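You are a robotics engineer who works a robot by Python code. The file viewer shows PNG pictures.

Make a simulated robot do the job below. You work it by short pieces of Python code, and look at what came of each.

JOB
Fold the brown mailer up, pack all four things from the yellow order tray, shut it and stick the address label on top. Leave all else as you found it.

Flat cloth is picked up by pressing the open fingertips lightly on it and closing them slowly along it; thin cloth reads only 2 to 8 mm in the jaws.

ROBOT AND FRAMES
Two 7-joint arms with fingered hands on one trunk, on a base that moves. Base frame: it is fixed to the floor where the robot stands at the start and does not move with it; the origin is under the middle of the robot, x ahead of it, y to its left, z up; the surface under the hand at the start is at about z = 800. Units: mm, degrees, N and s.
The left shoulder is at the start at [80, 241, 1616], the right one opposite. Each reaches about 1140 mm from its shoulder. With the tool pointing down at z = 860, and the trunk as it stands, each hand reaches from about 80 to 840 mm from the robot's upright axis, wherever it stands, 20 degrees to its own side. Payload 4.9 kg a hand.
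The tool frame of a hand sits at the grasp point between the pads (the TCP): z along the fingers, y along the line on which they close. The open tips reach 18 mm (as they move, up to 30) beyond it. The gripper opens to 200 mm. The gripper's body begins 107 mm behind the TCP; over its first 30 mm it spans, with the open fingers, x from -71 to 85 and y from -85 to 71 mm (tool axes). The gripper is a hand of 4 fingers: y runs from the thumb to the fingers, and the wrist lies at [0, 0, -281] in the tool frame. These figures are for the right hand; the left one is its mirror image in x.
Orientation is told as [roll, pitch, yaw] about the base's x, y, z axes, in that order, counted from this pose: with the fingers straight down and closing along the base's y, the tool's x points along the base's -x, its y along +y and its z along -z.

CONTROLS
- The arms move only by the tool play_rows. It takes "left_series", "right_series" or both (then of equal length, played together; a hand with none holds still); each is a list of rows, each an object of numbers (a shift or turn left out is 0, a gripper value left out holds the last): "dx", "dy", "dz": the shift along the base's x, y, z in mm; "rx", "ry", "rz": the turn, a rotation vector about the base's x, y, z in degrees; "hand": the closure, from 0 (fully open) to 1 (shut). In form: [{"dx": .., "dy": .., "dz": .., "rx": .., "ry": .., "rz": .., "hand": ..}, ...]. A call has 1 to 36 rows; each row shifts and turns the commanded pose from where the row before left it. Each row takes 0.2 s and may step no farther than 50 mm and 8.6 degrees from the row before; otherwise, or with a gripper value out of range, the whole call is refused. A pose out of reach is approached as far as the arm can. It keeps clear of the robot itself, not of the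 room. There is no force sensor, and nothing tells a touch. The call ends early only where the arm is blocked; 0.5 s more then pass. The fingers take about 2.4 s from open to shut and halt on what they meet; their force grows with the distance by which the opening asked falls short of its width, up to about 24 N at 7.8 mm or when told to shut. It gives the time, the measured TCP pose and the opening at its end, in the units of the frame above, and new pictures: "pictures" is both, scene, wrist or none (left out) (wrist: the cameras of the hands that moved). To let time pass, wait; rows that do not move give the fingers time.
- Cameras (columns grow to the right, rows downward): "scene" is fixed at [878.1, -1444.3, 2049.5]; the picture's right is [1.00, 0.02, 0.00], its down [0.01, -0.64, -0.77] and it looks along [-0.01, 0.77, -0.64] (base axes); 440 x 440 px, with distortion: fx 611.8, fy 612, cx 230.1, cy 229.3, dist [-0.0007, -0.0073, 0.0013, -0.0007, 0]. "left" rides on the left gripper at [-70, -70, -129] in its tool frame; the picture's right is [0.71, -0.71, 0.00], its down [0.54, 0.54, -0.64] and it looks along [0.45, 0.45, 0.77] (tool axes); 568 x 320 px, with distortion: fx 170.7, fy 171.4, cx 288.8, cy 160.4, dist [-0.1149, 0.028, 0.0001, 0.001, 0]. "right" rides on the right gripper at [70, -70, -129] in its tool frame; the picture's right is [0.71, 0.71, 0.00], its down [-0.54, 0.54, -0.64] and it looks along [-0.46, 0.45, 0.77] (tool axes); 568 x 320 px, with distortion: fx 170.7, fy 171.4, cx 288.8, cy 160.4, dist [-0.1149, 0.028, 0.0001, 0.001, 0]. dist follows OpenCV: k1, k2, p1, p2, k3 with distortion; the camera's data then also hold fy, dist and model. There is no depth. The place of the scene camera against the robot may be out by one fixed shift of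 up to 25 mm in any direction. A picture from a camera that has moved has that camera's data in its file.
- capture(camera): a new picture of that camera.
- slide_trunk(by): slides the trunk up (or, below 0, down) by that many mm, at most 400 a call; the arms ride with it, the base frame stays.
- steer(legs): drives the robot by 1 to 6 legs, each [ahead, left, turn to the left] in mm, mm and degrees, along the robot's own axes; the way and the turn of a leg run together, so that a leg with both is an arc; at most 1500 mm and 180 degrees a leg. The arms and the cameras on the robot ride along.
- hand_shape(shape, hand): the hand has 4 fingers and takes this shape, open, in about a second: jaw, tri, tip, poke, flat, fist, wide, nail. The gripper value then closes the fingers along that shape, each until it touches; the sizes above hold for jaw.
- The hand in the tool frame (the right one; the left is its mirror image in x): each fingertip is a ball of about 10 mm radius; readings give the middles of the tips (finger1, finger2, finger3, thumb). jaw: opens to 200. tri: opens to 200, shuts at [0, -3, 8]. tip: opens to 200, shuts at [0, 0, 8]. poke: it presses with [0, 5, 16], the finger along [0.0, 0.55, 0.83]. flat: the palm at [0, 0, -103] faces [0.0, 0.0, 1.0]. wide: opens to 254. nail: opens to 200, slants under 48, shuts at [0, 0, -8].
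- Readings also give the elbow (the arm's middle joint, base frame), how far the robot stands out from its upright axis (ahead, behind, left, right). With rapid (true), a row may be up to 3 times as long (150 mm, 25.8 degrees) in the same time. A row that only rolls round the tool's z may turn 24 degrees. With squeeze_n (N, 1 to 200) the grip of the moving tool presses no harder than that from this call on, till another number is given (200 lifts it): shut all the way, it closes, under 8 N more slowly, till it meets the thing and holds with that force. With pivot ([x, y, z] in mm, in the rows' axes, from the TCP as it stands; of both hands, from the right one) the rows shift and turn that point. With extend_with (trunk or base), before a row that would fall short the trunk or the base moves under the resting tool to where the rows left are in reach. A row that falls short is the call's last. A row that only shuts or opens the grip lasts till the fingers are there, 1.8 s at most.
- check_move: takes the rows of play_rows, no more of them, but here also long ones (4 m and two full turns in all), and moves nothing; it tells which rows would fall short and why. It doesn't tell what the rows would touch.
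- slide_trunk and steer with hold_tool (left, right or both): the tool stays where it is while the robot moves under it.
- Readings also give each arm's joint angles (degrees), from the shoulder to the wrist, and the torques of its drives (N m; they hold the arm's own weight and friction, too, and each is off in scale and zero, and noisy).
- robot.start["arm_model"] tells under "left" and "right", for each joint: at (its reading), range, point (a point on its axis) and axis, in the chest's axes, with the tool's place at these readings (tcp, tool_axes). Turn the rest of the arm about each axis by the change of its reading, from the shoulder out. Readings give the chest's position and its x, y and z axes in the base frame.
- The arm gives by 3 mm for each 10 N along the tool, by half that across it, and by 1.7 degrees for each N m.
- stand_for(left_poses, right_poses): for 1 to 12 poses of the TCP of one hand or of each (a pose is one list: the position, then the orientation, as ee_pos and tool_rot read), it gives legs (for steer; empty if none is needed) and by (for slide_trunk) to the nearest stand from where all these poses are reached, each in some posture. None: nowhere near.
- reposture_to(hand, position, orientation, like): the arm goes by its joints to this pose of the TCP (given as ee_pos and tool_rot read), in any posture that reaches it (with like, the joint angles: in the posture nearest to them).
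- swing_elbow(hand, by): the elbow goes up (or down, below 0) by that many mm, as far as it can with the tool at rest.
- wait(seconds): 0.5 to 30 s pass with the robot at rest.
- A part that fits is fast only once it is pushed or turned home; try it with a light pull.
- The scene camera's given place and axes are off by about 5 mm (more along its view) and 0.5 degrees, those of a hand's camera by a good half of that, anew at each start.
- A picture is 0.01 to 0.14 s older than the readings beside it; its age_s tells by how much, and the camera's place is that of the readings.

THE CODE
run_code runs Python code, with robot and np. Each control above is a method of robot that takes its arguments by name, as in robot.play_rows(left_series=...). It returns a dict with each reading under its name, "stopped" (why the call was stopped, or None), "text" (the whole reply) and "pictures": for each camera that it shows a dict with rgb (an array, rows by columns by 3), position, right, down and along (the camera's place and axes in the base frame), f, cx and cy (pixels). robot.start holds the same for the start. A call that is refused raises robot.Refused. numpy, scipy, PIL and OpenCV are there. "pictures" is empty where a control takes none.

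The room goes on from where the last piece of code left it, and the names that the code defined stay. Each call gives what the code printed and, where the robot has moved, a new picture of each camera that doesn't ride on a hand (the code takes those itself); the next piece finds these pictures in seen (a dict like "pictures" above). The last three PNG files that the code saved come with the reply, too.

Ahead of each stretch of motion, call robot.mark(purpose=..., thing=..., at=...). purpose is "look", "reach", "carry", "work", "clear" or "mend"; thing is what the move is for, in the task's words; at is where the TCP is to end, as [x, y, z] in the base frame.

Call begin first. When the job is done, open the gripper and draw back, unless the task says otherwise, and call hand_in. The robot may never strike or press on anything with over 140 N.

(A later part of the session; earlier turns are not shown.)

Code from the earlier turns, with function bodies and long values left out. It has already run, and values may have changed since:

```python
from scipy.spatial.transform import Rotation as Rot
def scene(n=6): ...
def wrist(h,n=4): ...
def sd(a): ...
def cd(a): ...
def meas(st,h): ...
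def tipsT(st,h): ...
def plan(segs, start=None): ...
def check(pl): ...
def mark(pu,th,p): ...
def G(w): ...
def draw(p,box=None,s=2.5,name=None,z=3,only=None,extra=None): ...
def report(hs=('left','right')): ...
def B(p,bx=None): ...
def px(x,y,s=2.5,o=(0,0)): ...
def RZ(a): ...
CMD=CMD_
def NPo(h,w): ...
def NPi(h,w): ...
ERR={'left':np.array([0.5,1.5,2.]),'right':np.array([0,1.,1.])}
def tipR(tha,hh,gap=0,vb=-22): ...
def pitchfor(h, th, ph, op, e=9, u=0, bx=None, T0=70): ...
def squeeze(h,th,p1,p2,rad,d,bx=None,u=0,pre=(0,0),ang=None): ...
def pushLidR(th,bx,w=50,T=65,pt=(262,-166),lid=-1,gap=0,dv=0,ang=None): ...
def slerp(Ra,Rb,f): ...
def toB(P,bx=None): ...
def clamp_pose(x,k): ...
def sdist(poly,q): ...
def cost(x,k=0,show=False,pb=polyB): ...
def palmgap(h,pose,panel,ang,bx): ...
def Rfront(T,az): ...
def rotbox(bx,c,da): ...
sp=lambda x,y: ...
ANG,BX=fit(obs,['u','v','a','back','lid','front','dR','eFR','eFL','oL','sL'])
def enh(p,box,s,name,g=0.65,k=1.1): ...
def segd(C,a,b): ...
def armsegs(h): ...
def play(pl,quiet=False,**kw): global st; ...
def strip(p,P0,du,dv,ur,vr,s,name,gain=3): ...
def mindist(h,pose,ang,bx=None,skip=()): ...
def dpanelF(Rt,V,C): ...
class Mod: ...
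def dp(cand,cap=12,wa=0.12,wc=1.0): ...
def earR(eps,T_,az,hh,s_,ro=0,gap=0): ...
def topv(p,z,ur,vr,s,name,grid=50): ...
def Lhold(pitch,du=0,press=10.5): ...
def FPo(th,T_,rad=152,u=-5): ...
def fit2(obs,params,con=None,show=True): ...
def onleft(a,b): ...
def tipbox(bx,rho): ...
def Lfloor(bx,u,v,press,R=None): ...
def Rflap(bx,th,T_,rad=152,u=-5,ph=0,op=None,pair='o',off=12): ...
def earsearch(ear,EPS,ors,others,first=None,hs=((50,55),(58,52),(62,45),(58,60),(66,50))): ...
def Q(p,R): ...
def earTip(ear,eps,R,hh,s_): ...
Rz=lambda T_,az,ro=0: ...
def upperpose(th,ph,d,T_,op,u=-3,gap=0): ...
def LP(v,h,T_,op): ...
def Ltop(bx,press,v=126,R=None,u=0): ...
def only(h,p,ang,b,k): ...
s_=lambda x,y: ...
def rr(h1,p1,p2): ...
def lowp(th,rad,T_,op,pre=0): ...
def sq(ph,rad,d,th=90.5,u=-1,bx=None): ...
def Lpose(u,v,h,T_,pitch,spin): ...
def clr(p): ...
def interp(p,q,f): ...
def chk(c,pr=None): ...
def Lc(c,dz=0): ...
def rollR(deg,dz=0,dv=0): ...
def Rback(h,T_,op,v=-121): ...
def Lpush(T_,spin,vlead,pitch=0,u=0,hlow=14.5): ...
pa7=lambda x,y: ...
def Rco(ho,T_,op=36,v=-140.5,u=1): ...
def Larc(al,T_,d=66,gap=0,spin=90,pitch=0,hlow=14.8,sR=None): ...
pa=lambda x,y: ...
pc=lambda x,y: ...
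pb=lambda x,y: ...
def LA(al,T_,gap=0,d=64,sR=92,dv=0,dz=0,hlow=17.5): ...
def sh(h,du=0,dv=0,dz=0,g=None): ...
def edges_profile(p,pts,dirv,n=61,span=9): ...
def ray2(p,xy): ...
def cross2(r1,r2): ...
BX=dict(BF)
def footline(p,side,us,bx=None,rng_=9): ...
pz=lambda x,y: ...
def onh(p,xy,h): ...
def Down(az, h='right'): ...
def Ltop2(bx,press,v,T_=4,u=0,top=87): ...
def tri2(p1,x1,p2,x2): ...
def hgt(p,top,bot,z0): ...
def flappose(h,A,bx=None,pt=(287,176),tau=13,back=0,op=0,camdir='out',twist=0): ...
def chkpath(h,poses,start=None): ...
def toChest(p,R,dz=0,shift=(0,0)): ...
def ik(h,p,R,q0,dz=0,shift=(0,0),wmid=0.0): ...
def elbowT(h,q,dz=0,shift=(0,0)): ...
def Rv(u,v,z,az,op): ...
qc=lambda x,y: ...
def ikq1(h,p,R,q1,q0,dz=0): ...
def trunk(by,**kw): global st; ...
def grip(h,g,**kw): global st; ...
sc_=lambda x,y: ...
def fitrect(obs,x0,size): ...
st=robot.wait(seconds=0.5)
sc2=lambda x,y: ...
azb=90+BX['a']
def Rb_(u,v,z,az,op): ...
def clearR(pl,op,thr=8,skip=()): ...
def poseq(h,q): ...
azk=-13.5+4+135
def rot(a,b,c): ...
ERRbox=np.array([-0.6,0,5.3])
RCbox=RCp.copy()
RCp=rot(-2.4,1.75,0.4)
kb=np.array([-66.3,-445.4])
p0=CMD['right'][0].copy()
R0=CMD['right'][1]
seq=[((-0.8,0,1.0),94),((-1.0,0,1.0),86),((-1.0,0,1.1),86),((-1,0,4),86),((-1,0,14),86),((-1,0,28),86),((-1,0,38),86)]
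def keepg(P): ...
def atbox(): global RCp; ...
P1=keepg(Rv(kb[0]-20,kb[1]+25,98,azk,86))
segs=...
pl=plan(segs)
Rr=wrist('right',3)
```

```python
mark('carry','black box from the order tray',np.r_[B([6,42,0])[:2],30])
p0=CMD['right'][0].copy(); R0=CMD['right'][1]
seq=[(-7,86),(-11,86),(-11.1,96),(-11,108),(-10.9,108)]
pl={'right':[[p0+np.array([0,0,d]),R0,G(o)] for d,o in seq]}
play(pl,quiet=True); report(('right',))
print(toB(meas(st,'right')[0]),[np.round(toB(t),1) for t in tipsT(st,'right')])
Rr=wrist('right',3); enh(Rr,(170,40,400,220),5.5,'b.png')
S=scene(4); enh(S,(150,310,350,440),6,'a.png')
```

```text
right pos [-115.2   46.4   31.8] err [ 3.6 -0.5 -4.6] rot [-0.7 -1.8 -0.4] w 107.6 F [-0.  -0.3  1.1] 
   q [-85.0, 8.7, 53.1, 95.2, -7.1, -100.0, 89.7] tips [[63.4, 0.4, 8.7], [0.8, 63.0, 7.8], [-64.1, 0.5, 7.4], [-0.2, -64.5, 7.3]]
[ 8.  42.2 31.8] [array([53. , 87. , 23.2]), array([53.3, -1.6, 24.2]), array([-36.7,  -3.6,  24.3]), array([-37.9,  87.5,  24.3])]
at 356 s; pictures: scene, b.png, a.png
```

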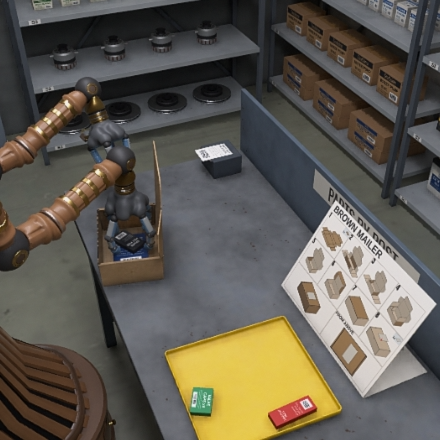

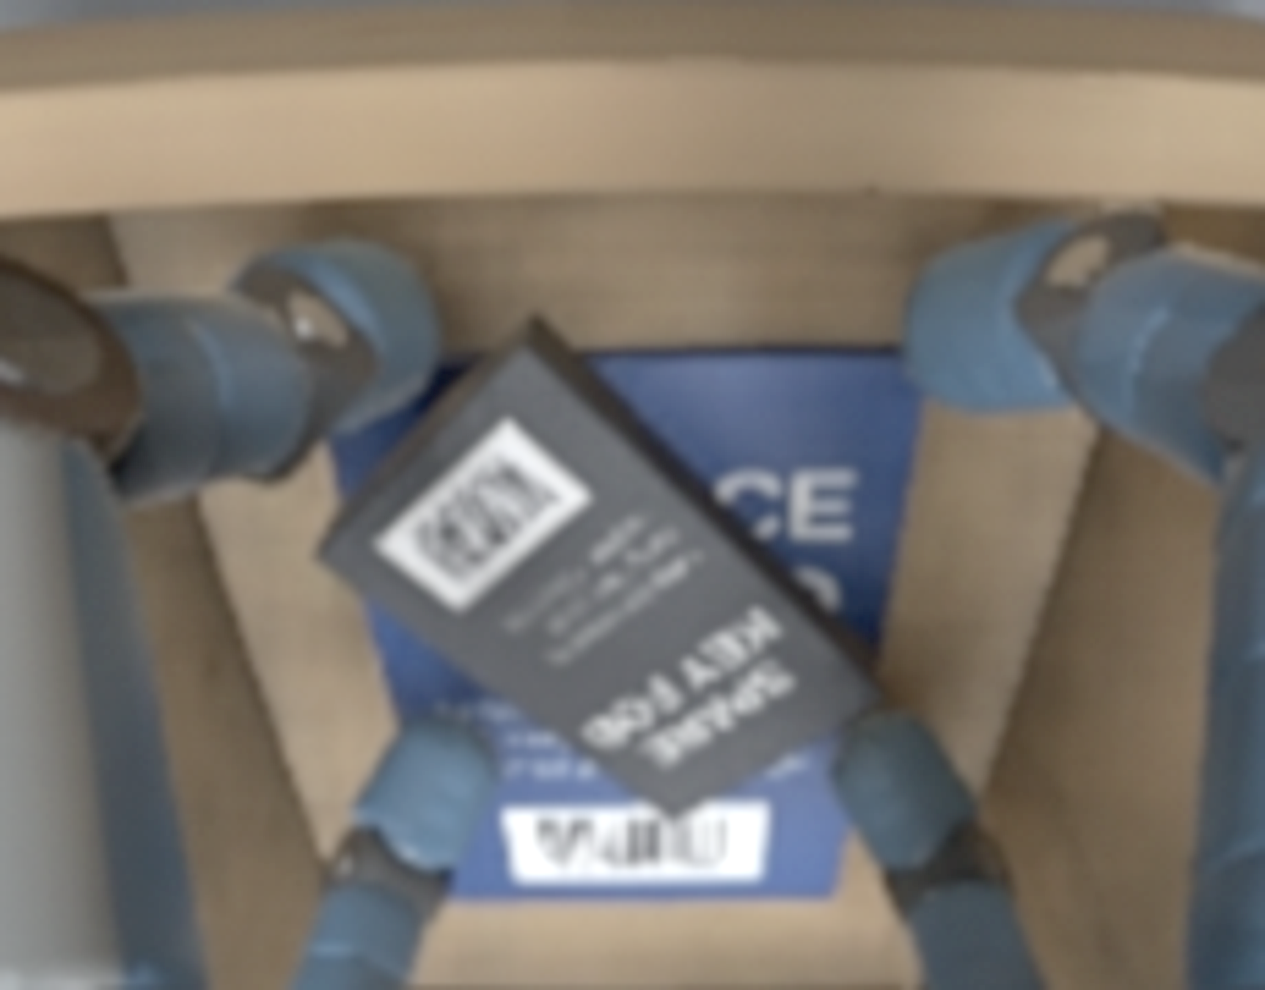

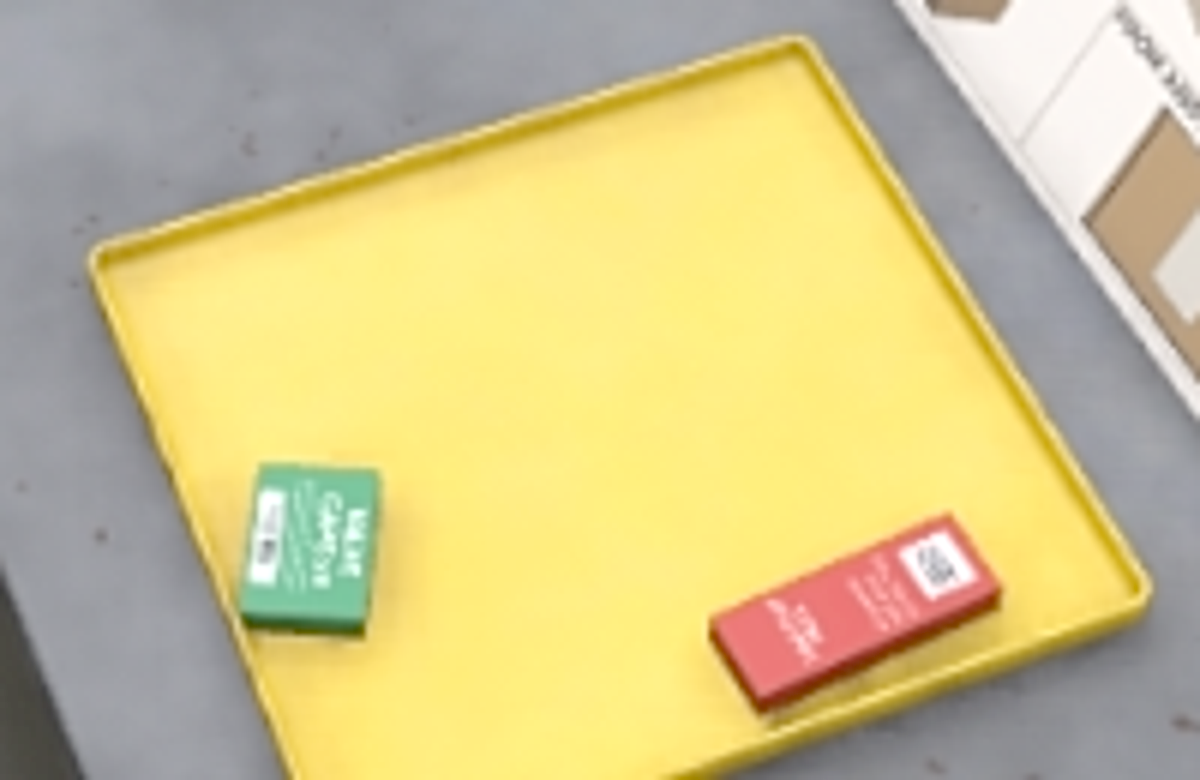

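```python
cb=np.array([toB(onh(Rr,px(x,y,5.5,(170,40)),23)) for x,y in [(535,335),(880,705),(675,818),(318,553)]]); print(np.round(cb,1),cb.mean(0))
def rim_u(v): return np.interp(v,[-665,-576,-473],[-181,-174,-169])+2.5
def sim2(traj,x0,size=(69,49),mu=0.8,mur=0.4,steps=150,rf=11):
    x=np.array(x0,float); hl,hw=size[0]/2,size[1]/2; c=0.3*np.hypot(*size)*0.95
    anch={}; out=[]; minrim=1e9
    for a,b in zip(traj[:-1],traj[1:]):
        a=np.array(a,float); b=np.array(b,float)
        for f in np.linspace(0,1,steps+1)[1:]:
            hc=a*(1-f)+b*f
            F=[hc[:2]+hc[3]*np.array([cd(hc[2]+45+90*k),sd(hc[2]+45+90*k)]) for k in range(4)]
            minrim=min(minrim,min(p[0]-rim_u(p[1])-rf for p in F))
            for it in range(12):
                Rm=np.array([[np.cos(x[2]),-np.sin(x[2])],[np.sin(x[2]),np.cos(x[2])]]); Wr=np.zeros(3)
                for k,p in enumerate(F):
                    l=Rm.T@(p-x[:2]); q=np.clip(l,[-hl,-hw],[hl,hw]); d=np.linalg.norm(l-q)
                    if d<rf and d>1e-6:
                        n=(q-l)/d; t=np.array([-n[1],n[0]]); fn=(rf-d)
                        s=anch.setdefault(k,l.copy()); ft=(l-s)@t
                        if abs(ft)>mu*fn: ft=np.sign(ft)*mu*fn; anch[k]=l-ft*t
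                        fl=fn*n+ft*t; Wr[:2]+=Rm@fl; Wr[2]+=q[0]*fl[1]-q[1]*fl[0]
                    else: anch.pop(k,None)
                for sx in(-1,1):
                    for sy in (-1,1):
                        r=Rm@np.array([sx*hl,sy*hw]); pen=rim_u(x[1]+r[1])-(x[0]+r[0])
                        if pen>0: Wr[0]+=pen; Wr[2]+=-r[1]*pen
                g=np.array([Wr[0],Wr[1],Wr[2]/c]); m=np.linalg.norm(g)
                if m>0.3: dx=g/m*(m-0.3)*0.2; x+=np.array([dx[0],dx[1],dx[2]/c])
                else: break
        out.append((round(x[0],1),round(x[1],1),round(np.degrees(x[2]),1)))
    return out,round(minrim,1)
def handat(Fa,az,r): return [Fa[0]+r*cd(az-45),Fa[1]+r*sd(az-45),az,r]
g0=np.array([-135.0,-582.5]); ga=np.array([cd(62),sd(62)]); gn=np.array([-sd(62),cd(62)])
for lat in (0,-4,4):
  for pd in (62,52):
    Fa=g0-50*ga+lat*gn; d=np.array([cd(pd),sd(pd)])
    tr=[handat(Fa,83,75),handat(Fa+25*d,88,72),handat(Fa+46*d,100,54)]
    print(lat,pd,np.round(Fa),[sim2(tr,[g0[0],g0[1]+e,np.radians(62)],mu=mu,steps=60) for mu,e in((0.8,0),(0.4,0))],np.round(tr[-1]))
```

```text
[[-12.   90.9  23. ]
 [ 49.3  18.2  23. ]
 [  9.8 -14.5  23. ]
 [-52.5  53.5  23. ]] [-1.4 37.  23. ]
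0 62 [-158. -627.] [([(np.float64(-125.5), np.float64(-564.7), np.float64(62.0)), (np.float64(-115.8), np.float64(-546.1), np.float64(62.2))], np.float64(6.2)), ([(np.float64(-125.5), np.float64(-564.7), np.float64(62.0)), (np.float64(-115.8), np.float64(-546.1), np.float64(62.2))], np.float64(6.2))] [-106. -542.  100.   54.]
0 52 [-158. -627.] [([(np.float64(-125.8), np.float64(-565.2), np.float64(66.3)), (np.float64(-116.7), np.float64(-547.3), np.float64(71.6))], np.float64(6.2)), ([(np.float64(-125.8), np.float64(-565.2), np.float64(66.3)), (np.float64(-116.7), np.float64(-547.3), np.float64(71.6))], np.float64(6.2))] [ -99. -546.  100.   54.]
-4 62 [-155. -629.] [([(np.float64(-127.4), np.float64(-564.0), np.float64(64.5)), (np.float64(-120.4), np.float64(-544.4), np.float64(68.4))], np.float64(9.9)), ([(np.float64(-127.4), np.float64(-564.0), np.float64(64.5)), (np.float64(-120.4), np.float64(-544.4), np.float64(68.4))], np.float64(9.9))] [-102. -544.  100.   54.]
-4 52 [-155. -629.] [([(np.float64(-127.7), np.float64(-565.0), np.float64(68.7)), (np.float64(-122.2), np.float64(-556.7), np.float64(80.5))], np.float64(9.9)), ([(np.float64(-127.7), np.float64(-565.0), np.float64(68.7)), (np.float64(-122.2), np.float64(-556.7), np.float64(80.5))], np.float64(9.9))] [ -96. -548.  100.   54.]
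4 62 [-162. -625.] [([(np.float64(-123.9), np.float64(-565.8), np.float64(59.4)), (np.float64(-111.9), np.float64(-548.9), np.float64(56.0))], np.float64(2.5)), ([(np.float64(-123.9), np.float64(-565.8), np.float64(59.4)), (np.float64(-111.9), np.float64(-548.9), np.float64(56.0))], np.float64(2.5))] [-109. -540.  100.   54.]
4 52 [-162. -625.] [([(np.float64(-123.9), np.float64(-565.9), np.float64(63.8)), (np.float64(-113.0), np.float64(-548.2), np.float64(66.8))], np.float64(2.6)), ([(np.float64(-123.9), np.float64(-565.9), np.float64(63.8)), (np.float64(-113.0), np.float64(-548.2), np.float64(66.8))], np.float64(2.6))] [-103. -544.  100.   54.]
at 356 s; pictures: none, as the robot has not moved
```

```python
def attray(E=(-2.6,0.6,5.2),r=(-2.2,1.5,0.5)):
    global RCp
    ERR['right']=np.array(E,float); RCp=rot(*r)
Fa=g0-50*ga; H0=handat(Fa,83,75)
atbox(); ERR['right']=np.array([-2,0,5.3])
segs=[dict(right=Rb_(6,42,62,azb,108),v=20),dict(right=Rb_(0,38,100,azb,108),v=25),dict(right=Rb_(-20,0,122,azb,108),v=40),dict(right=Rb_(-28,-235,122,azb+4,115),v=48)]
attray()
segs+=[dict(right=Rb_(20,-350,118,83,125),v=48),dict(right=Rv(H0[0]-10,H0[1]+40,95,83,130),v=48),dict(right=Rv(H0[0],H0[1],55,83,130),v=25)]
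pl=plan(segs)
print([ (i,mindist('right',(p[0]-ERR['right'],RCp.T@p[1],p[2]),ANG,BX)) for i,p in enumerate(pl['right']) if mindist('right',(p[0]-ERR['right'],RCp.T@p[1],p[2]),ANG,BX)[0]<20])
t=chkpath('right',[s['right'] for s in segs]); print(t)
if 'every row' in t:
    mark('reach','green box from the order tray',[H0[0],H0[1],55])
    play(pl,quiet=True); report(('right',))
    print([np.round(t,1) for t in tipsT(st,'right')])
    Rr=wrist('right',3); enh(Rr,(170,40,400,220),5.5,'b.png')
```

```text
[(0, (10.4, 'f20', 'lid')), (1, (11.4, 'f20', 'lid')), (2, (15.4, 'f20', 'lid')), (3, (19.3, 'f20', 'lid')), (7, (17.5, 'f2tip', 'sR')), (21, (17.5, 'f1tip', 'tray'))]
every row is in reach
right 
right pos [-101.  -579.3   54.7] err [ 1.   0.5 -5.5] rot [-0.2 -1.9 -0.1] w 128.6 F [-0.4  0.2 -2.5] 
   q [-82.9, -45.7, 77.8, 95.9, 42.1, -85.3, 57.3] tips [[73.6, 0.4, 7.2], [0.0, 74.5, 7.5], [-75.4, 0.3, 8.7], [-0.1, -73.9, 8.3]]
[array([ -43. , -534.3,   46. ]), array([ -54.7, -638. ,   49.9]), array([-159.8, -626.7,   47.6]), array([-146.9, -521.9,   43.7])]
at 361 s; pictures: scene, b.png
```

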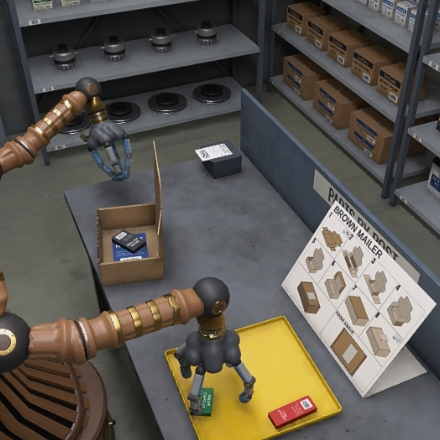

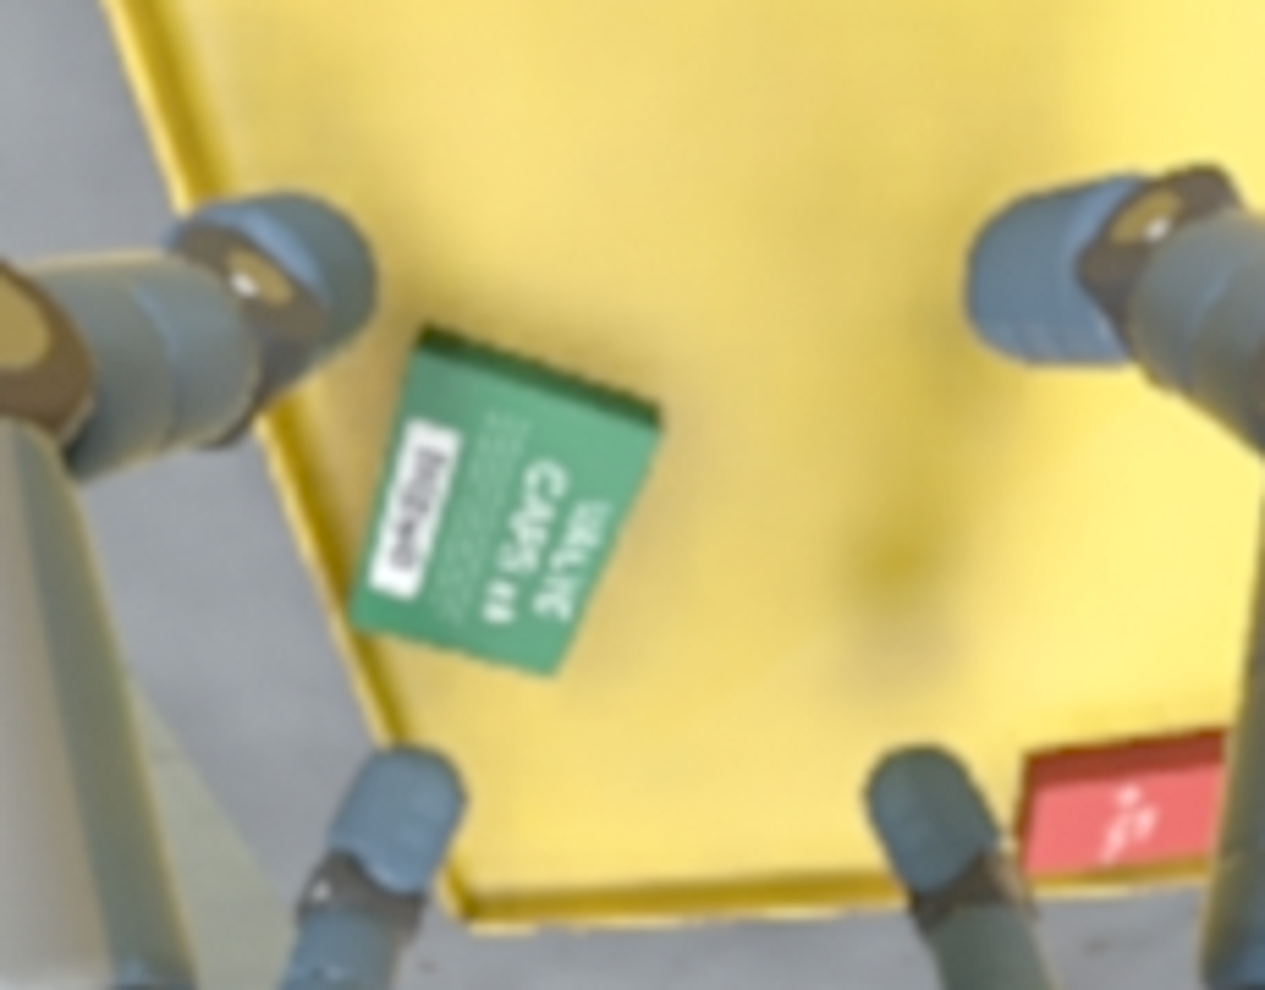

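```python
def rectm(pts,h_,s=5.5,o=(170,40),pic=None):
    c=np.array([onh(pic or Rr,px(x,y,s,o),h_) for x,y in pts])
    print(h_,np.round(c[:,:2],1).tolist(),np.round(c.mean(0),1),[round(float(np.linalg.norm(c[i]-c[(i+1)%4])),1) for i in range(4)], round(float(np.degrees(np.arctan2(*(c[1]-c[0]+c[2]-c[3])[1::-1]))),1)); return c
for h_ in (13,16): c=rectm([(349,624),(418,348),(663,430),(556,679)],h_)
print([np.round(onh(Rr,px(x,y,5.5,(170,40)),15),1) for x,y in [(112,0),(180,190),(270,450),(338,610),(385,735),(455,910)]])
print([np.round(onh(Rr,px(x,y,5.5,(170,40)),1),1) for x,y in [(165,0),(228,190),(315,450),(415,735),(478,895)]])
print(np.degrees(Rot.from_matrix(meas(st,'right')[1]@Down(83).T).as_rotvec()))
```

```text
13 [[-176.3, -604.4], [-141.6, -542.4], [-98.7, -565.3], [-132.1, -627.7]] [-137.2 -585.    13. ] [71.1, 48.7, 70.7, 50.0] 61.3
16 [[-174.8, -602.1], [-140.7, -541.2], [-98.6, -563.7], [-131.3, -625.0]] [-136.3 -583.    16. ] [69.8, 47.8, 69.4, 49.1] 61.3
[array([-172.5, -479.9,   15. ]), array([-173.4, -508.1,   15. ]), array([-176.3, -557.7,   15. ]), array([-176.4, -598.6,   15. ]), array([-178.5, -639.2,   15. ]), array([-182. , -718.1,   15. ])]
[array([-170.7, -481.7,    1. ]), array([-171.6, -512.3,    1. ]), array([-173.8, -566. ,    1. ]), array([-177.7, -654.1,    1. ]), array([-179.8, -730.9,    1. ])]
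[-2.4 -0.4  0.4]
at 361 s; pictures: none, as the robot has not moved
```

```python
g0=np.array([-136.8,-584.0]); ga=np.array([cd(61.3),sd(61.3)]); gn=np.array([-sd(61.3),cd(61.3)])
Fa=g0-51*ga-1.0*gn; H0=handat(Fa,83,75.4); print(Fa,H0)
attray((-2.2,-0.3,5.2),(0.0,1.8,0.2))
mark('reach','green box from the order tray',[H0[0],H0[1],24])
pl=plan([dict(right=Rv(H0[0],H0[1],36,83,130),v=20),dict(right=Rv(H0[0],H0[1],24.3,83,130),v=7)])
play(pl,quiet=True); report(('right',))
print([np.round(t,1) for t in tipsT(st,'right')])
Rr=wrist('right',3); enh(Rr,(170,40,400,220),5.5,'b.png')
```

```text
[-160.4 -629.2] [np.float64(-100.99824138395022), np.float64(-582.7938026068736), 83, 75.4]
right pos [-101.9 -583.1   24.8] err [ 1.3  0.  -4.7] rot [-0.2 -1.7 -0.4] w 128.6 F [ 0.2  0.3 -2.1] 
   q [-83.5, -44.2, 78.2, 90.7, 43.3, -82.2, 54.5] tips [[73.6, 0.4, 7.2], [0.0, 74.5, 7.5], [-75.4, 0.3, 8.7], [-0.1, -73.9, 8.3]]
[array([ -43.5, -538.4,   17.3]), array([ -56.3, -642. ,   17.4]), array([-161.3, -629.5,   16.4]), array([-147.2, -524.7,   16.4])]
at 362 s; pictures: scene, b.png
```

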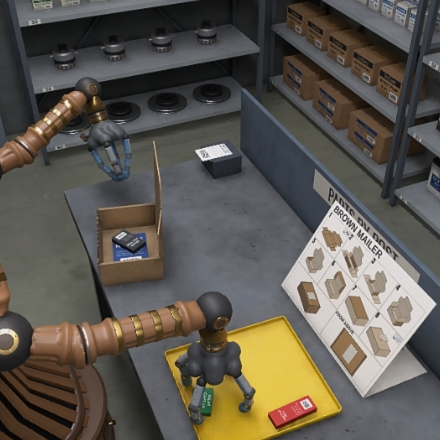

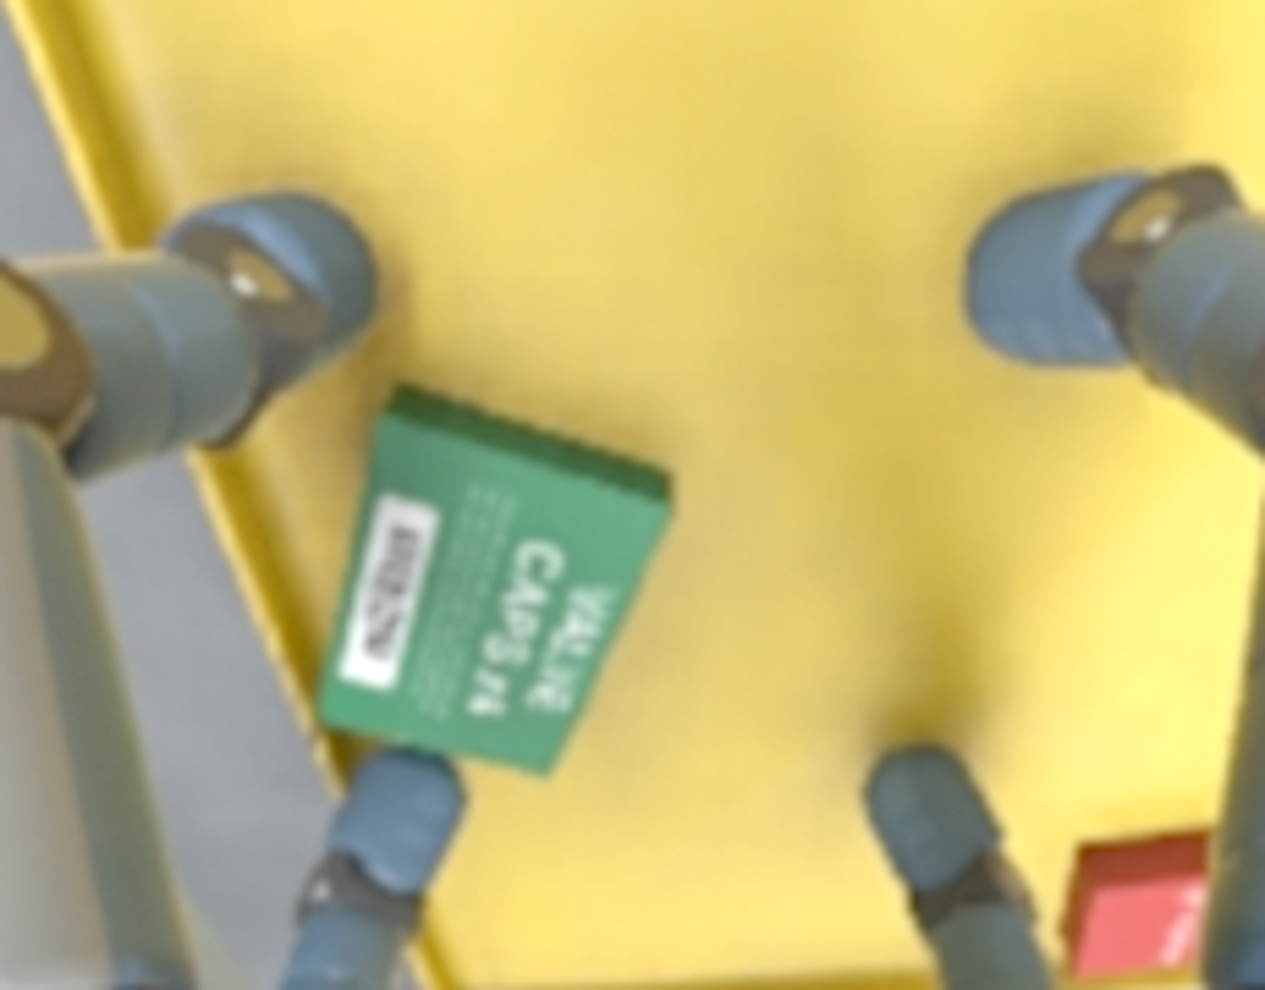

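```python
Fa=np.array([-160.6,-629.5]); d=np.array([cd(60),sd(60)])
tr=[handat(Fa,83,75.4),handat(Fa+14*d,84,74),handat(Fa+28*d,88,70),handat(Fa+42*d,95,62),handat(Fa+56*d,101,54)]
print(sim2(tr,[g0[0],g0[1],np.radians(61.3)],size=(70,49),steps=40),np.round(tr[-1]))
mark('reach','green box from the order tray',[tr[-1][0],tr[-1][1],24])
pl=plan([dict(right=Rv(t[0],t[1],24.0,t[2],2*t[3]-21),v=9) for t in tr[1:]])
print(len(pl['right']))
play(pl,quiet=True); report(('right',))
print([np.round(t,1) for t in tipsT(st,'right')])
Rr=wrist('right',3); enh(Rr,(170,40,400,220),5.5,'b.png')
```

```text
([(np.float64(-132.2), np.float64(-577.0), np.float64(62.8)), (np.float64(-125.6), np.float64(-564.7), np.float64(63.3)), (np.float64(-119.0), np.float64(-552.4), np.float64(63.9)), (np.float64(-112.6), np.float64(-540.0), np.float64(64.7))], np.float64(4.3)) [-102. -536.  101.   54.]
8
right pos [-101.9 -536.8   23. ] err [ 2.7 -0.3 -6.2] rot [ 0.2 -1.8 -0.6] w 80.5 F [-0.7  0.6 -1.7] 
   q [-84.6, -46.6, 72.5, 94.9, 44.6, -80.7, 44.5] tips [[43.3, 0.1, 5.8], [0.7, 41.3, 4.0], [-43.4, -0.1, 4.6], [-0.9, -44.8, 6.4]]
[array([ -77.4, -501.1,   17.4]), array([ -67.4, -559.6,   18.9]), array([-126.5, -572.6,   18.2]), array([-139.4, -512.3,   16.7])]
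at 364 s; pictures: scene, b.png
```

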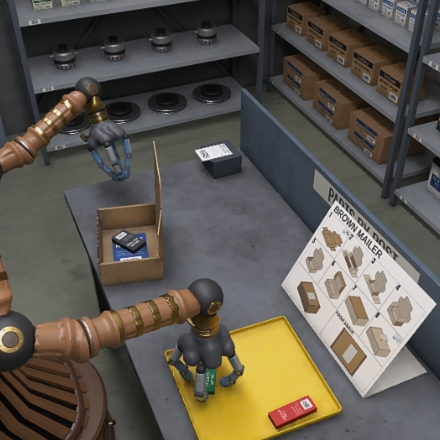

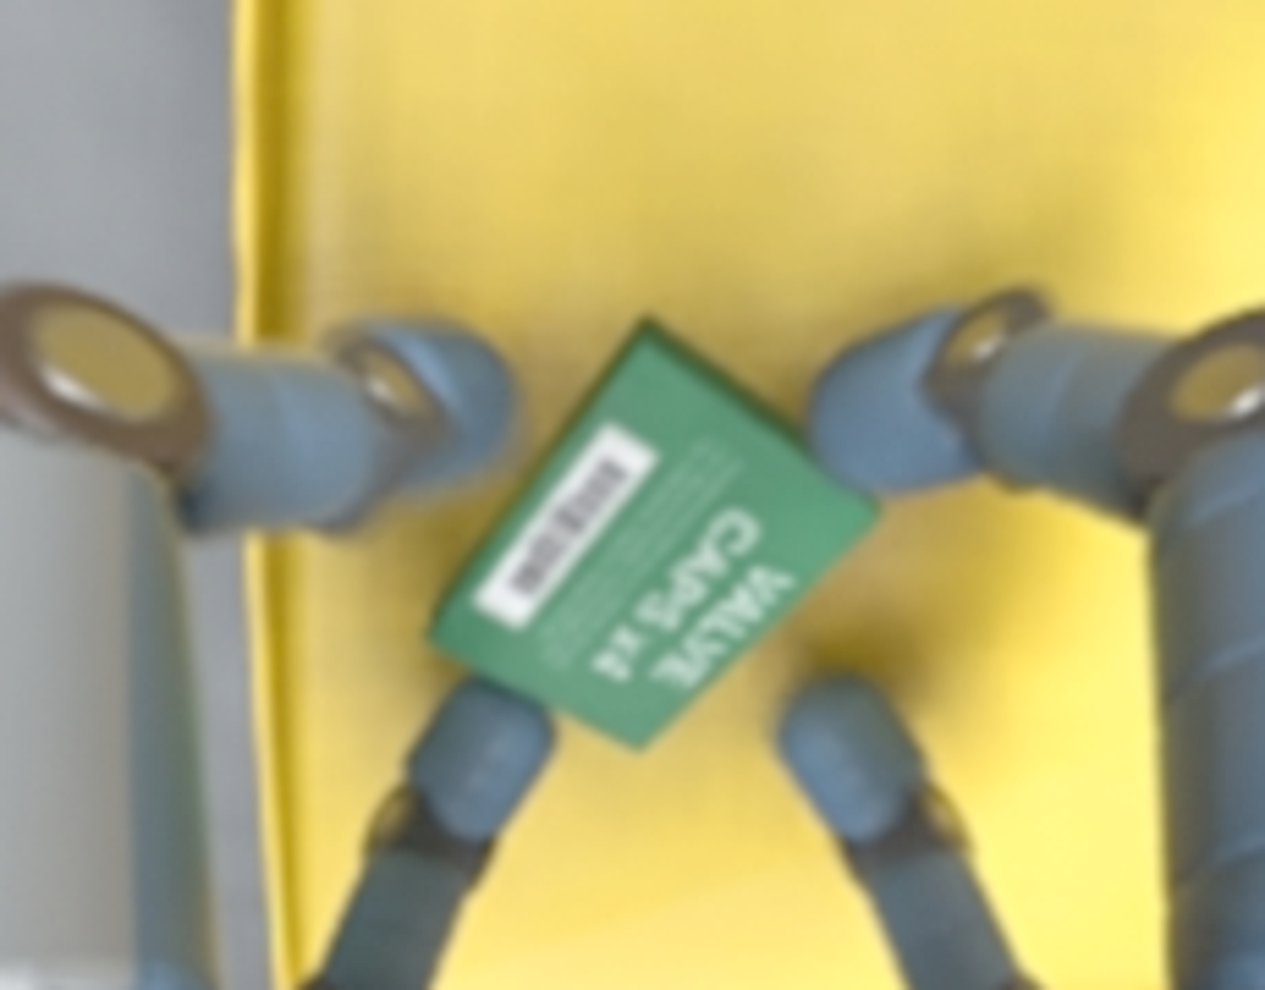

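```python
print(CMD['right'][2],G(87))
p0=CMD['right'][0].copy(); R0=CMD['right'][1]
seq=[(-2.0,87),(-2.6,76),(-2.7,60),(-2.6,44),(-2.7,40),(-2.6,40)]
pl={'right':[[p0+np.array([0,0,d]),R0,G(o)] for d,o in seq]}
play(pl,quiet=True); report(('right',))
print([np.round(t,1) for t in tipsT(st,'right')])
Rr=wrist('right',3); enh(Rr,(170,40,400,220),5.5,'b.png')
```

```text
0.565 0.565
right pos [-101.  -535.3   22.2] err [ 3.6  1.2 -4.4] rot [ 0.  -1.7 -0.8] w 67.3 F [ 0.3  0.5 -3.6] 
   q [-84.7, -46.4, 72.5, 94.6, 44.5, -80.6, 44.4] tips [[41.8, 1.0, 6.0], [0.6, 28.7, 2.6], [-42.5, 0.7, 6.7], [0.3, -38.1, 5.6]]
[array([ -76.5, -501.4,   16.2]), array([ -77. , -551.1,   19.5]), array([-124.5, -570.7,   15.5]), array([-132.2, -513.4,   16.7])]
at 366 s; pictures: scene, b.png
```

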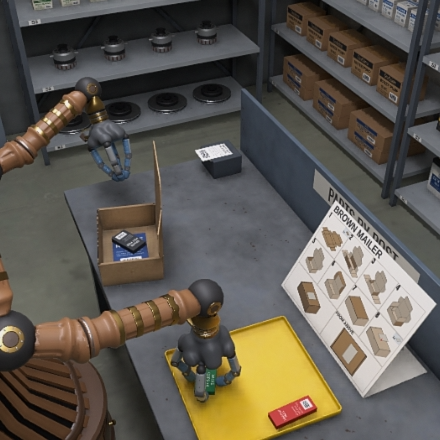

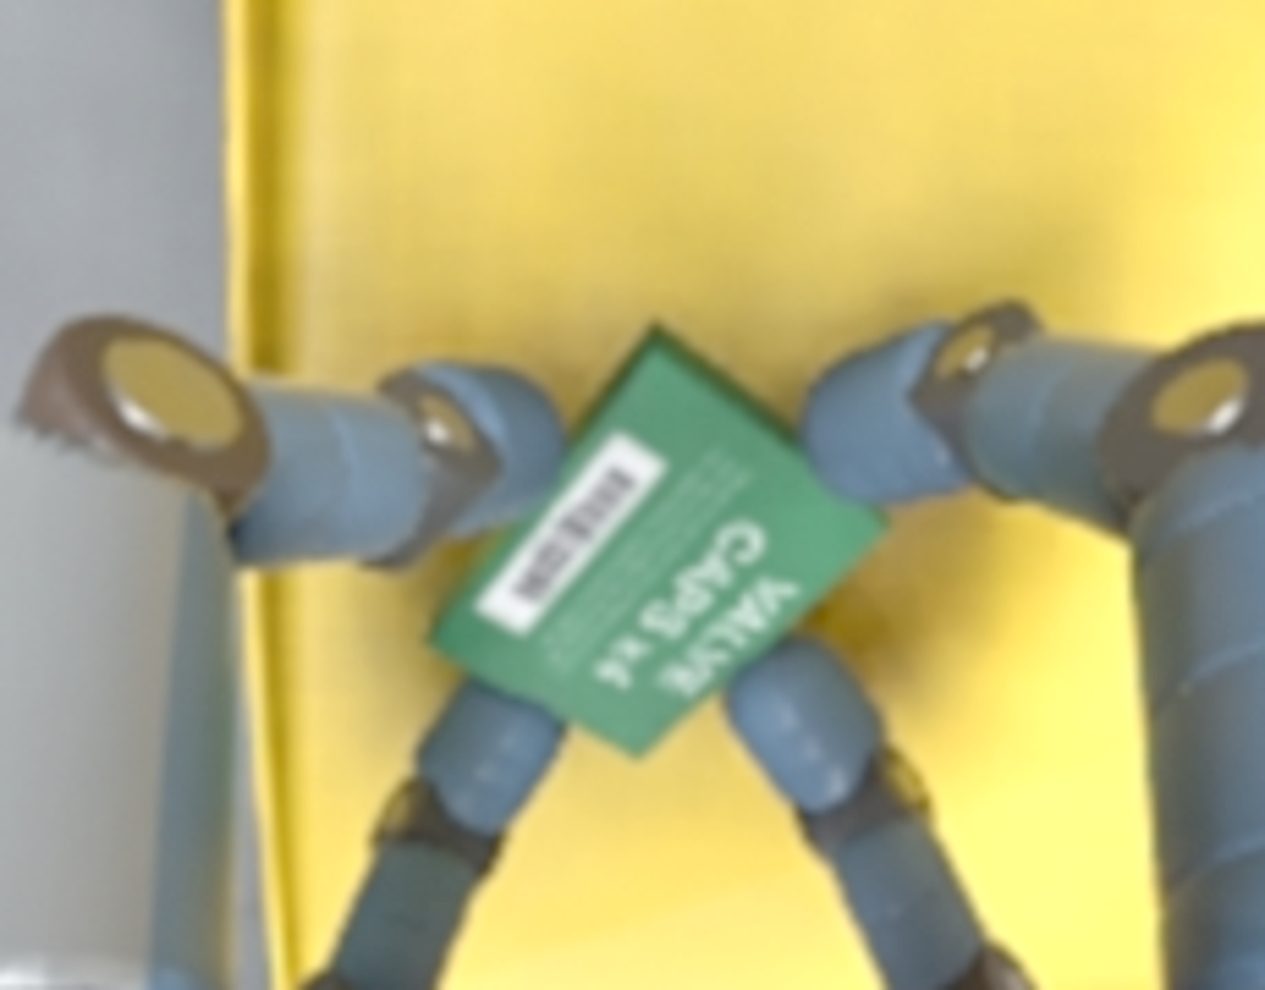

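```python
def dpoly(p,poly):
    best=1e9
    for a,b in zip(poly,np.roll(poly,-1,0)):
        t=np.clip((p-a)@(b-a)/((b-a)@(b-a)),0,1); best=min(best,np.linalg.norm(p-a-t*(b-a)))
    return best
for az in (165.6,162,159):
  for u,v in((-3,-44),(0,-46),(2,-44)):
    P=(np.r_[B([u,v,0])[:2],31],Down(az),G(82))
    ab=az+14.4-135
    df=min(dpoly(np.array([u,v])+r*np.array([cd(ab),sd(ab)]),cb[:,:2]) for r in np.linspace(28,51,8))-10.5
    gc=np.array([u,v])-4.7*np.array([cd(ab),sd(ab)]); ax=ab+96
    gp=np.array([gc+s*35*np.array([cd(ax),sd(ax)])+t*24.5*np.array([sd(ax),-cd(ax)]) for s,t in((1,1),(1,-1),(-1,-1),(-1,1))])
    dg=min(min(dpoly(p,gp) for p in cb[:,:2]),min(dpoly(p,cb[:,:2]) for p in gp))
    print(az,u,v,[(k,only('right',P,ANG,BX,[k])[0]) for k in ('front','back','lid','iR')],round(df,1),round(dg,1))
```

```text
165.6 -3 -44 [('front', 13.9), ('back', 23.5), ('lid', 23.9), ('iR', 6.2)] -0.8 11.2
165.6 0 -46 [('front', 16.9), ('back', 20.5), ('lid', 20.9), ('iR', 4.2)] 2.7 10.8
165.6 2 -44 [('front', 18.9), ('back', 18.6), ('lid', 18.9), ('iR', 6.2)] 2.4 8.0
162 -3 -44 [('front', 10.2), ('back', 19.9), ('lid', 20.2), ('iR', 2.5)] 2.4 10.6
162 0 -46 [('front', 13.2), ('back', 16.9), ('lid', 17.2), ('iR', 0.5)] 5.9 10.0
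162 2 -44 [('front', 15.2), ('back', 14.9), ('lid', 15.2), ('iR', 2.5)] 5.6 7.2
159 -3 -44 [('front', 7.3), ('back', 17.0), ('lid', 17.3), ('iR', -0.4)] 4.6 10.0
159 0 -46 [('front', 10.3), ('back', 14.0), ('lid', 14.4), ('iR', -2.4)] 8.1 9.2
159 2 -44 [('front', 12.3), ('back', 12.0), ('lid', 12.4), ('iR', -0.4)] 7.8 6.4
at 366 s; pictures: none, as the robot has not moved
```

```python
p0=CMD['right'][0].copy(); R0=CMD['right'][1]; g=CMD['right'][2]
segs=[dict(right=(p0+[0,0,8],R0,g),v=8),dict(right=(p0+[0,2,30],R0,g),v=22),dict(right=keepg(Rv(-115,-490,85,110,50)),v=38)]
atbox(); ERR['right']=np.array([-1.8,0,5.6]); RCp=rot(0.6,1.8,0.2)
segs+=[dict(right=keepg(Rb_(-15,-290,122,135,50)),v=46),dict(right=keepg(Rb_(-22,-150,126,155,50)),v=47),dict(right=keepg(Rb_(-10,-70,122,165.6,50)),v=42),dict(right=keepg(Rb_(1,-46,98,165.6,50)),v=35),dict(right=keepg(Rb_(3,-44,44,165.6,50)),v=20)]
pl=plan(segs)
print([ (i,mindist('right',(p[0]-ERR['right'],RCp.T@p[1],G(70)),ANG,BX,skip=['tray','green','black','table'])) for i,p in enumerate(pl['right']) if mindist('right',(p[0]-ERR['right'],RCp.T@p[1],G(70)),ANG,BX,skip=['tray','green','black','table'])[0]<20])
t=chkpath('right',[s['right'] for s in segs]); print(t)
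if 'every row' in t:
    mark('carry','green box from the order tray',np.r_[B([3,-44,0])[:2],44])
    play(pl,quiet=True); report(('right',))
    print(toB(meas(st,'right')[0]),[np.round(toB(t),1) for t in tipsT(st,'right')])
    Rr=wrist('right',3); draw(Rr,name='b.png',z=1.5)
```

```text
[(11, (18.9, 'f20', 'dR')), (19, (17.3, 'f31', 'iR')), (20, (10.3, 'f30', 'iR'))]
every row is in reach
right 
right pos [-140.9  -34.6   42.7] err [ 2.4  1.3 -6.9] rot [ 1.8 -0.2 -0.5] w 67.0 F [ 0.2  0.7 -0.5] 
   q [-89.6, -4.7, 56.7, 106.0, 7.0, -103.3, 4.0] tips [[41.7, -0.8, 5.5], [0.6, 28.7, 2.6], [-42.2, -0.4, 6.2], [0.3, -38.1, 5.6]]
[  3.3 -42.6  42.7] [array([-26.8, -13.4,  39.3]), array([ 23.1, -21.9,  40. ]), array([ 32.4, -72.6,  34.4]), array([-24.2, -69. ,  37.3])]
at 372 s; pictures: scene, b.png
```

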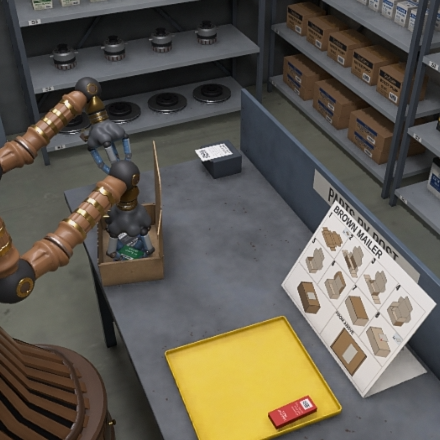

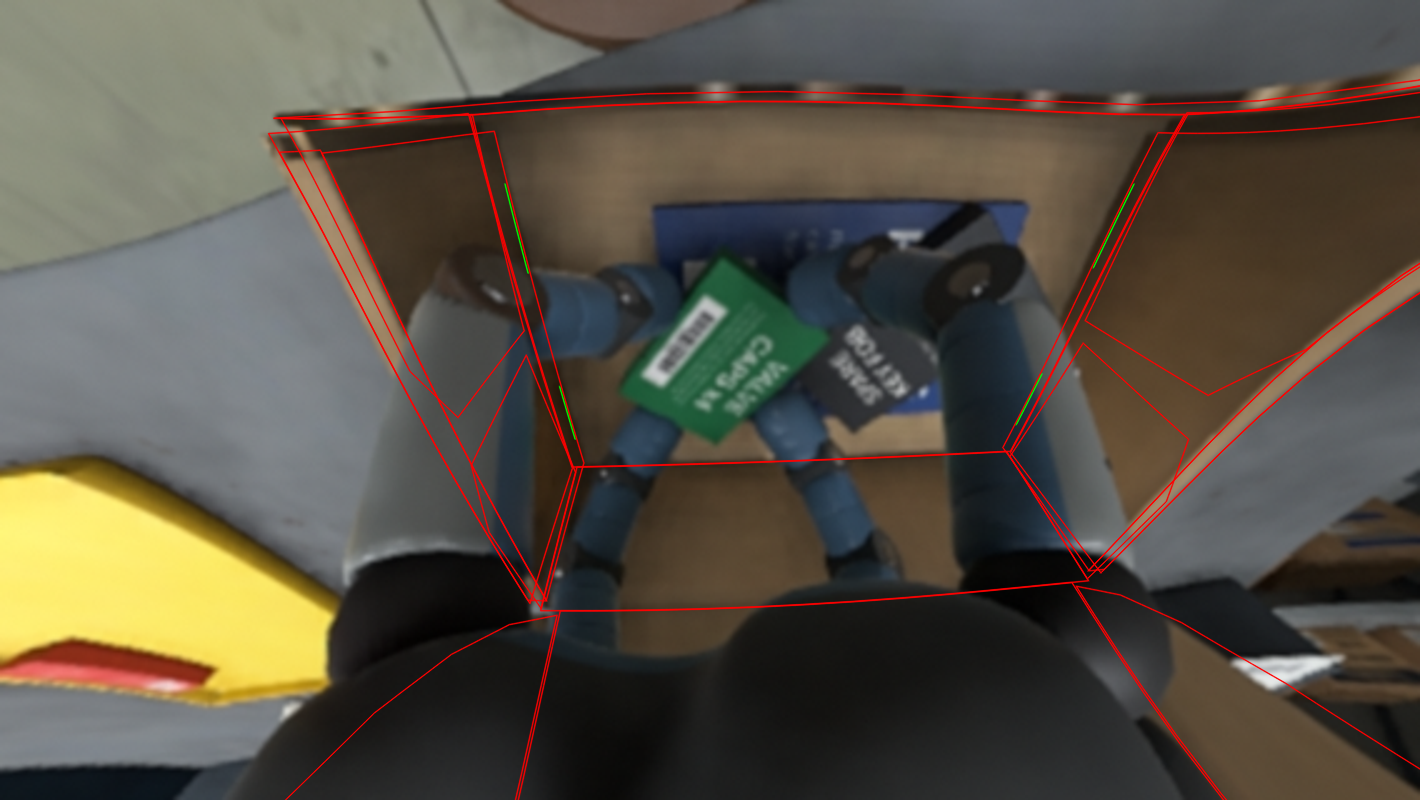

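```python
mark('carry','green box from the order tray',np.r_[B([3,-45,0])[:2],30])
p0=CMD['right'][0].copy(); R0=rot(-2.2,-1.5,0)@CMD['right'][1]
o=RZ(BX['a'])@np.array([0,-2.0,0])
seq=[(-7,40),(-13,40),(-13.1,56),(-13,72),(-12.9,83),(-13,83)]
pl={'right':[[p0+o+np.array([0,0,d]),R0,G(op)] for d,op in seq]}
play(pl,quiet=True); report(('right',))
print(toB(meas(st,'right')[0]),[np.round(toB(t),1) for t in tipsT(st,'right')])
Rr=wrist('right',3); enh(Rr,(170,40,440,220),5,'b.png')
```

```text
right pos [-141.2  -36.6   30.1] err [ 2.7  1.2 -6.5] rot [ 1.8 -0.2 -0.4] w 82.8 F [-0.2 -0.1  0. ] 
   q [-90.3, -5.6, 55.1, 104.9, 4.7, -101.5, 5.7] tips [[50.8, 0.0, 8.6], [0.0, 50.0, 8.0], [-52.2, -0.1, 8.8], [0.0, -51.4, 8.3]]
[  3.5 -44.6  30.1] [array([-32.2,  -8.5,  21.7]), array([39. , -9.4, 22.1]), array([ 40.2, -81.7,  21.1]), array([-33. , -80.8,  21.8])]
at 374 s; pictures: scene, b.png
```

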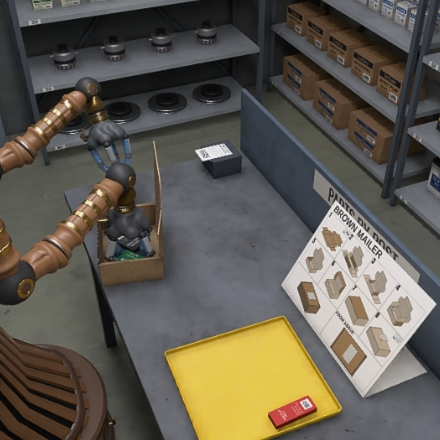

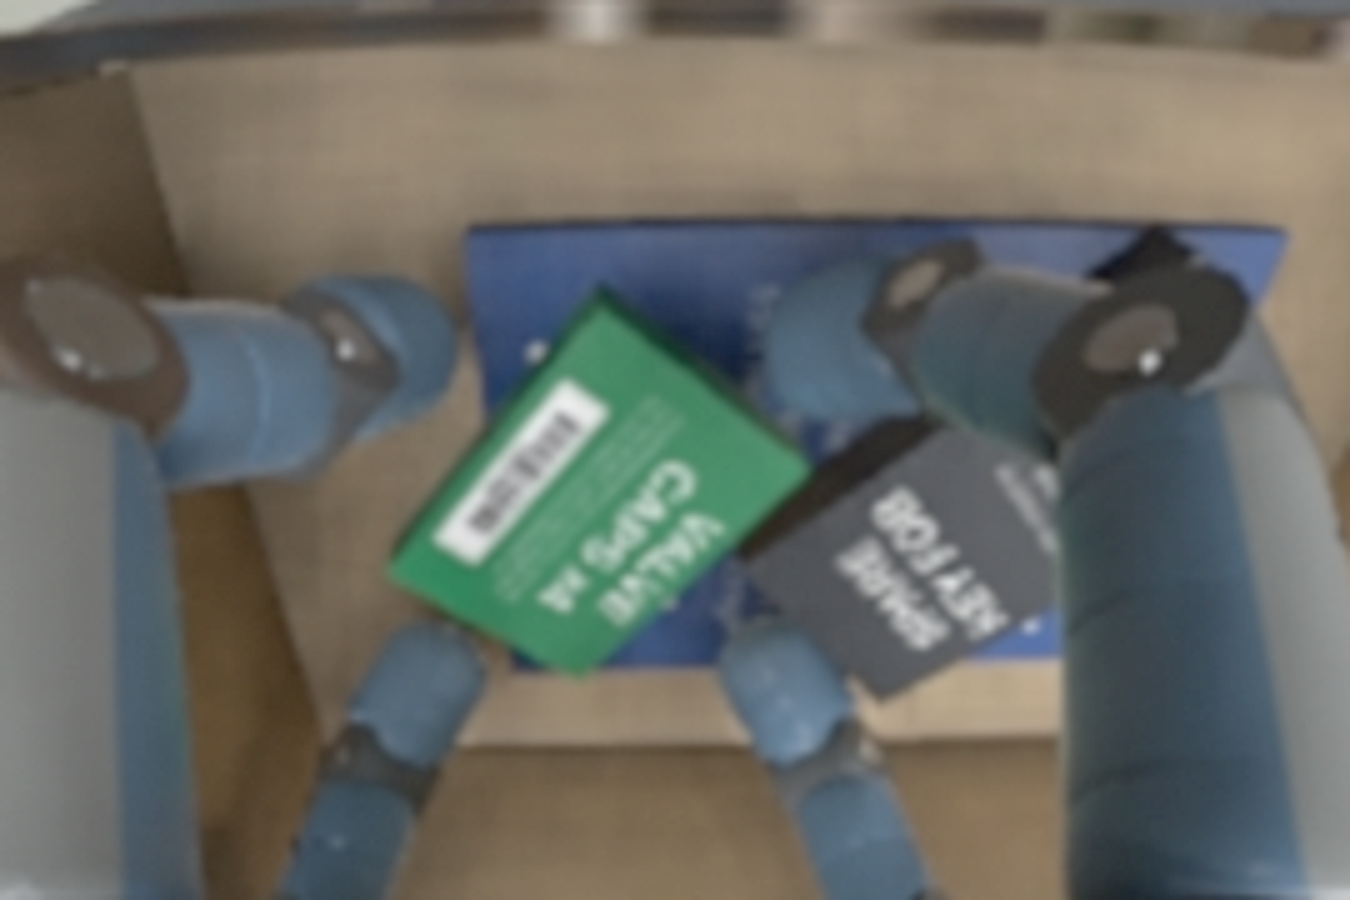

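```python
kr=np.array([47.7,-700.4]); azr=136.2
atbox(); ERR['right']=np.array([-2.2,-0.6,6]); RCp=rot(-1.2,0.3,0.2)
segs=[dict(right=Rb_(3,-44,60,165.6,83),v=18),dict(right=Rb_(0,-44,100,165.6,83),v=25),dict(right=Rb_(-16,-75,122,165.6,90),v=40),dict(right=Rb_(-26,-240,122,155,105),v=48)]
attray((-0.9,-0.3,4.8),(1.0,0.2,0.6))
segs+=[dict(right=Rb_(20,-350,115,148,120),v=48),dict(right=Rv(kr[0]-15,kr[1]+35,90,azr,125),v=48),dict(right=Rv(kr[0],kr[1],55,azr,125),v=25),dict(right=Rv(kr[0],kr[1],22,azr,125),v=25)]
pl=plan(segs); check(pl)
q=np.array(st['right_joint angles'])
for s in segs:
    q,e=ik('right',s['right'][0],s['right'][1],q); print(np.round(q),round(e,1))
qb,e=ik('right',segs[-2]['right'][0],segs[-2]['right'][1],np.array([38,40,0,50,0,-90,-10.])); print(np.round(qb),e)
```

```text
right 27 rows: right hand would fall short: row 23, 24, 25, 26, 27 (row 23: joint 1 at its end (1 is at the shoulder); short by 16.0 mm and 0.0 degrees; another posture of the arm reaches the last pose; with extend_with the robot looks for a place from which the rows are in reach)
right fingertips at the last pose, as now bent (base frame): [[1010.0, -575.0, 815.0], [1078.0, -600.0, 814.0], [1055.0, -668.0, 811.0], [986.0, -643.0, 812.0]]
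[ -90.   -3.   56.  108.    2. -107.    3.] 0.0
[ -90.   -1.   57.  112.    0. -113.    2.] 0.0
[-107.  -12.   68.  119.   12. -115.   13.] 0.0
[ -81.  -34.   49.  131.   25. -107.   24.] 0.0
[ -71.  -40.   56.  128.   34. -100.   16.] 0.0
[-107.  -58.   90.   67.   61.  -78.   -5.] 2.6
[-107.  -57.   90.   61.   61.  -72.  -10.] 25.4
[-107.  -55.   90.   59.   59.  -69.  -11.] 33.6
[ 41.  38.  -5.  51.   4. -89. -39.] 0.00271272982319071
at 374 s; pictures: scene
```

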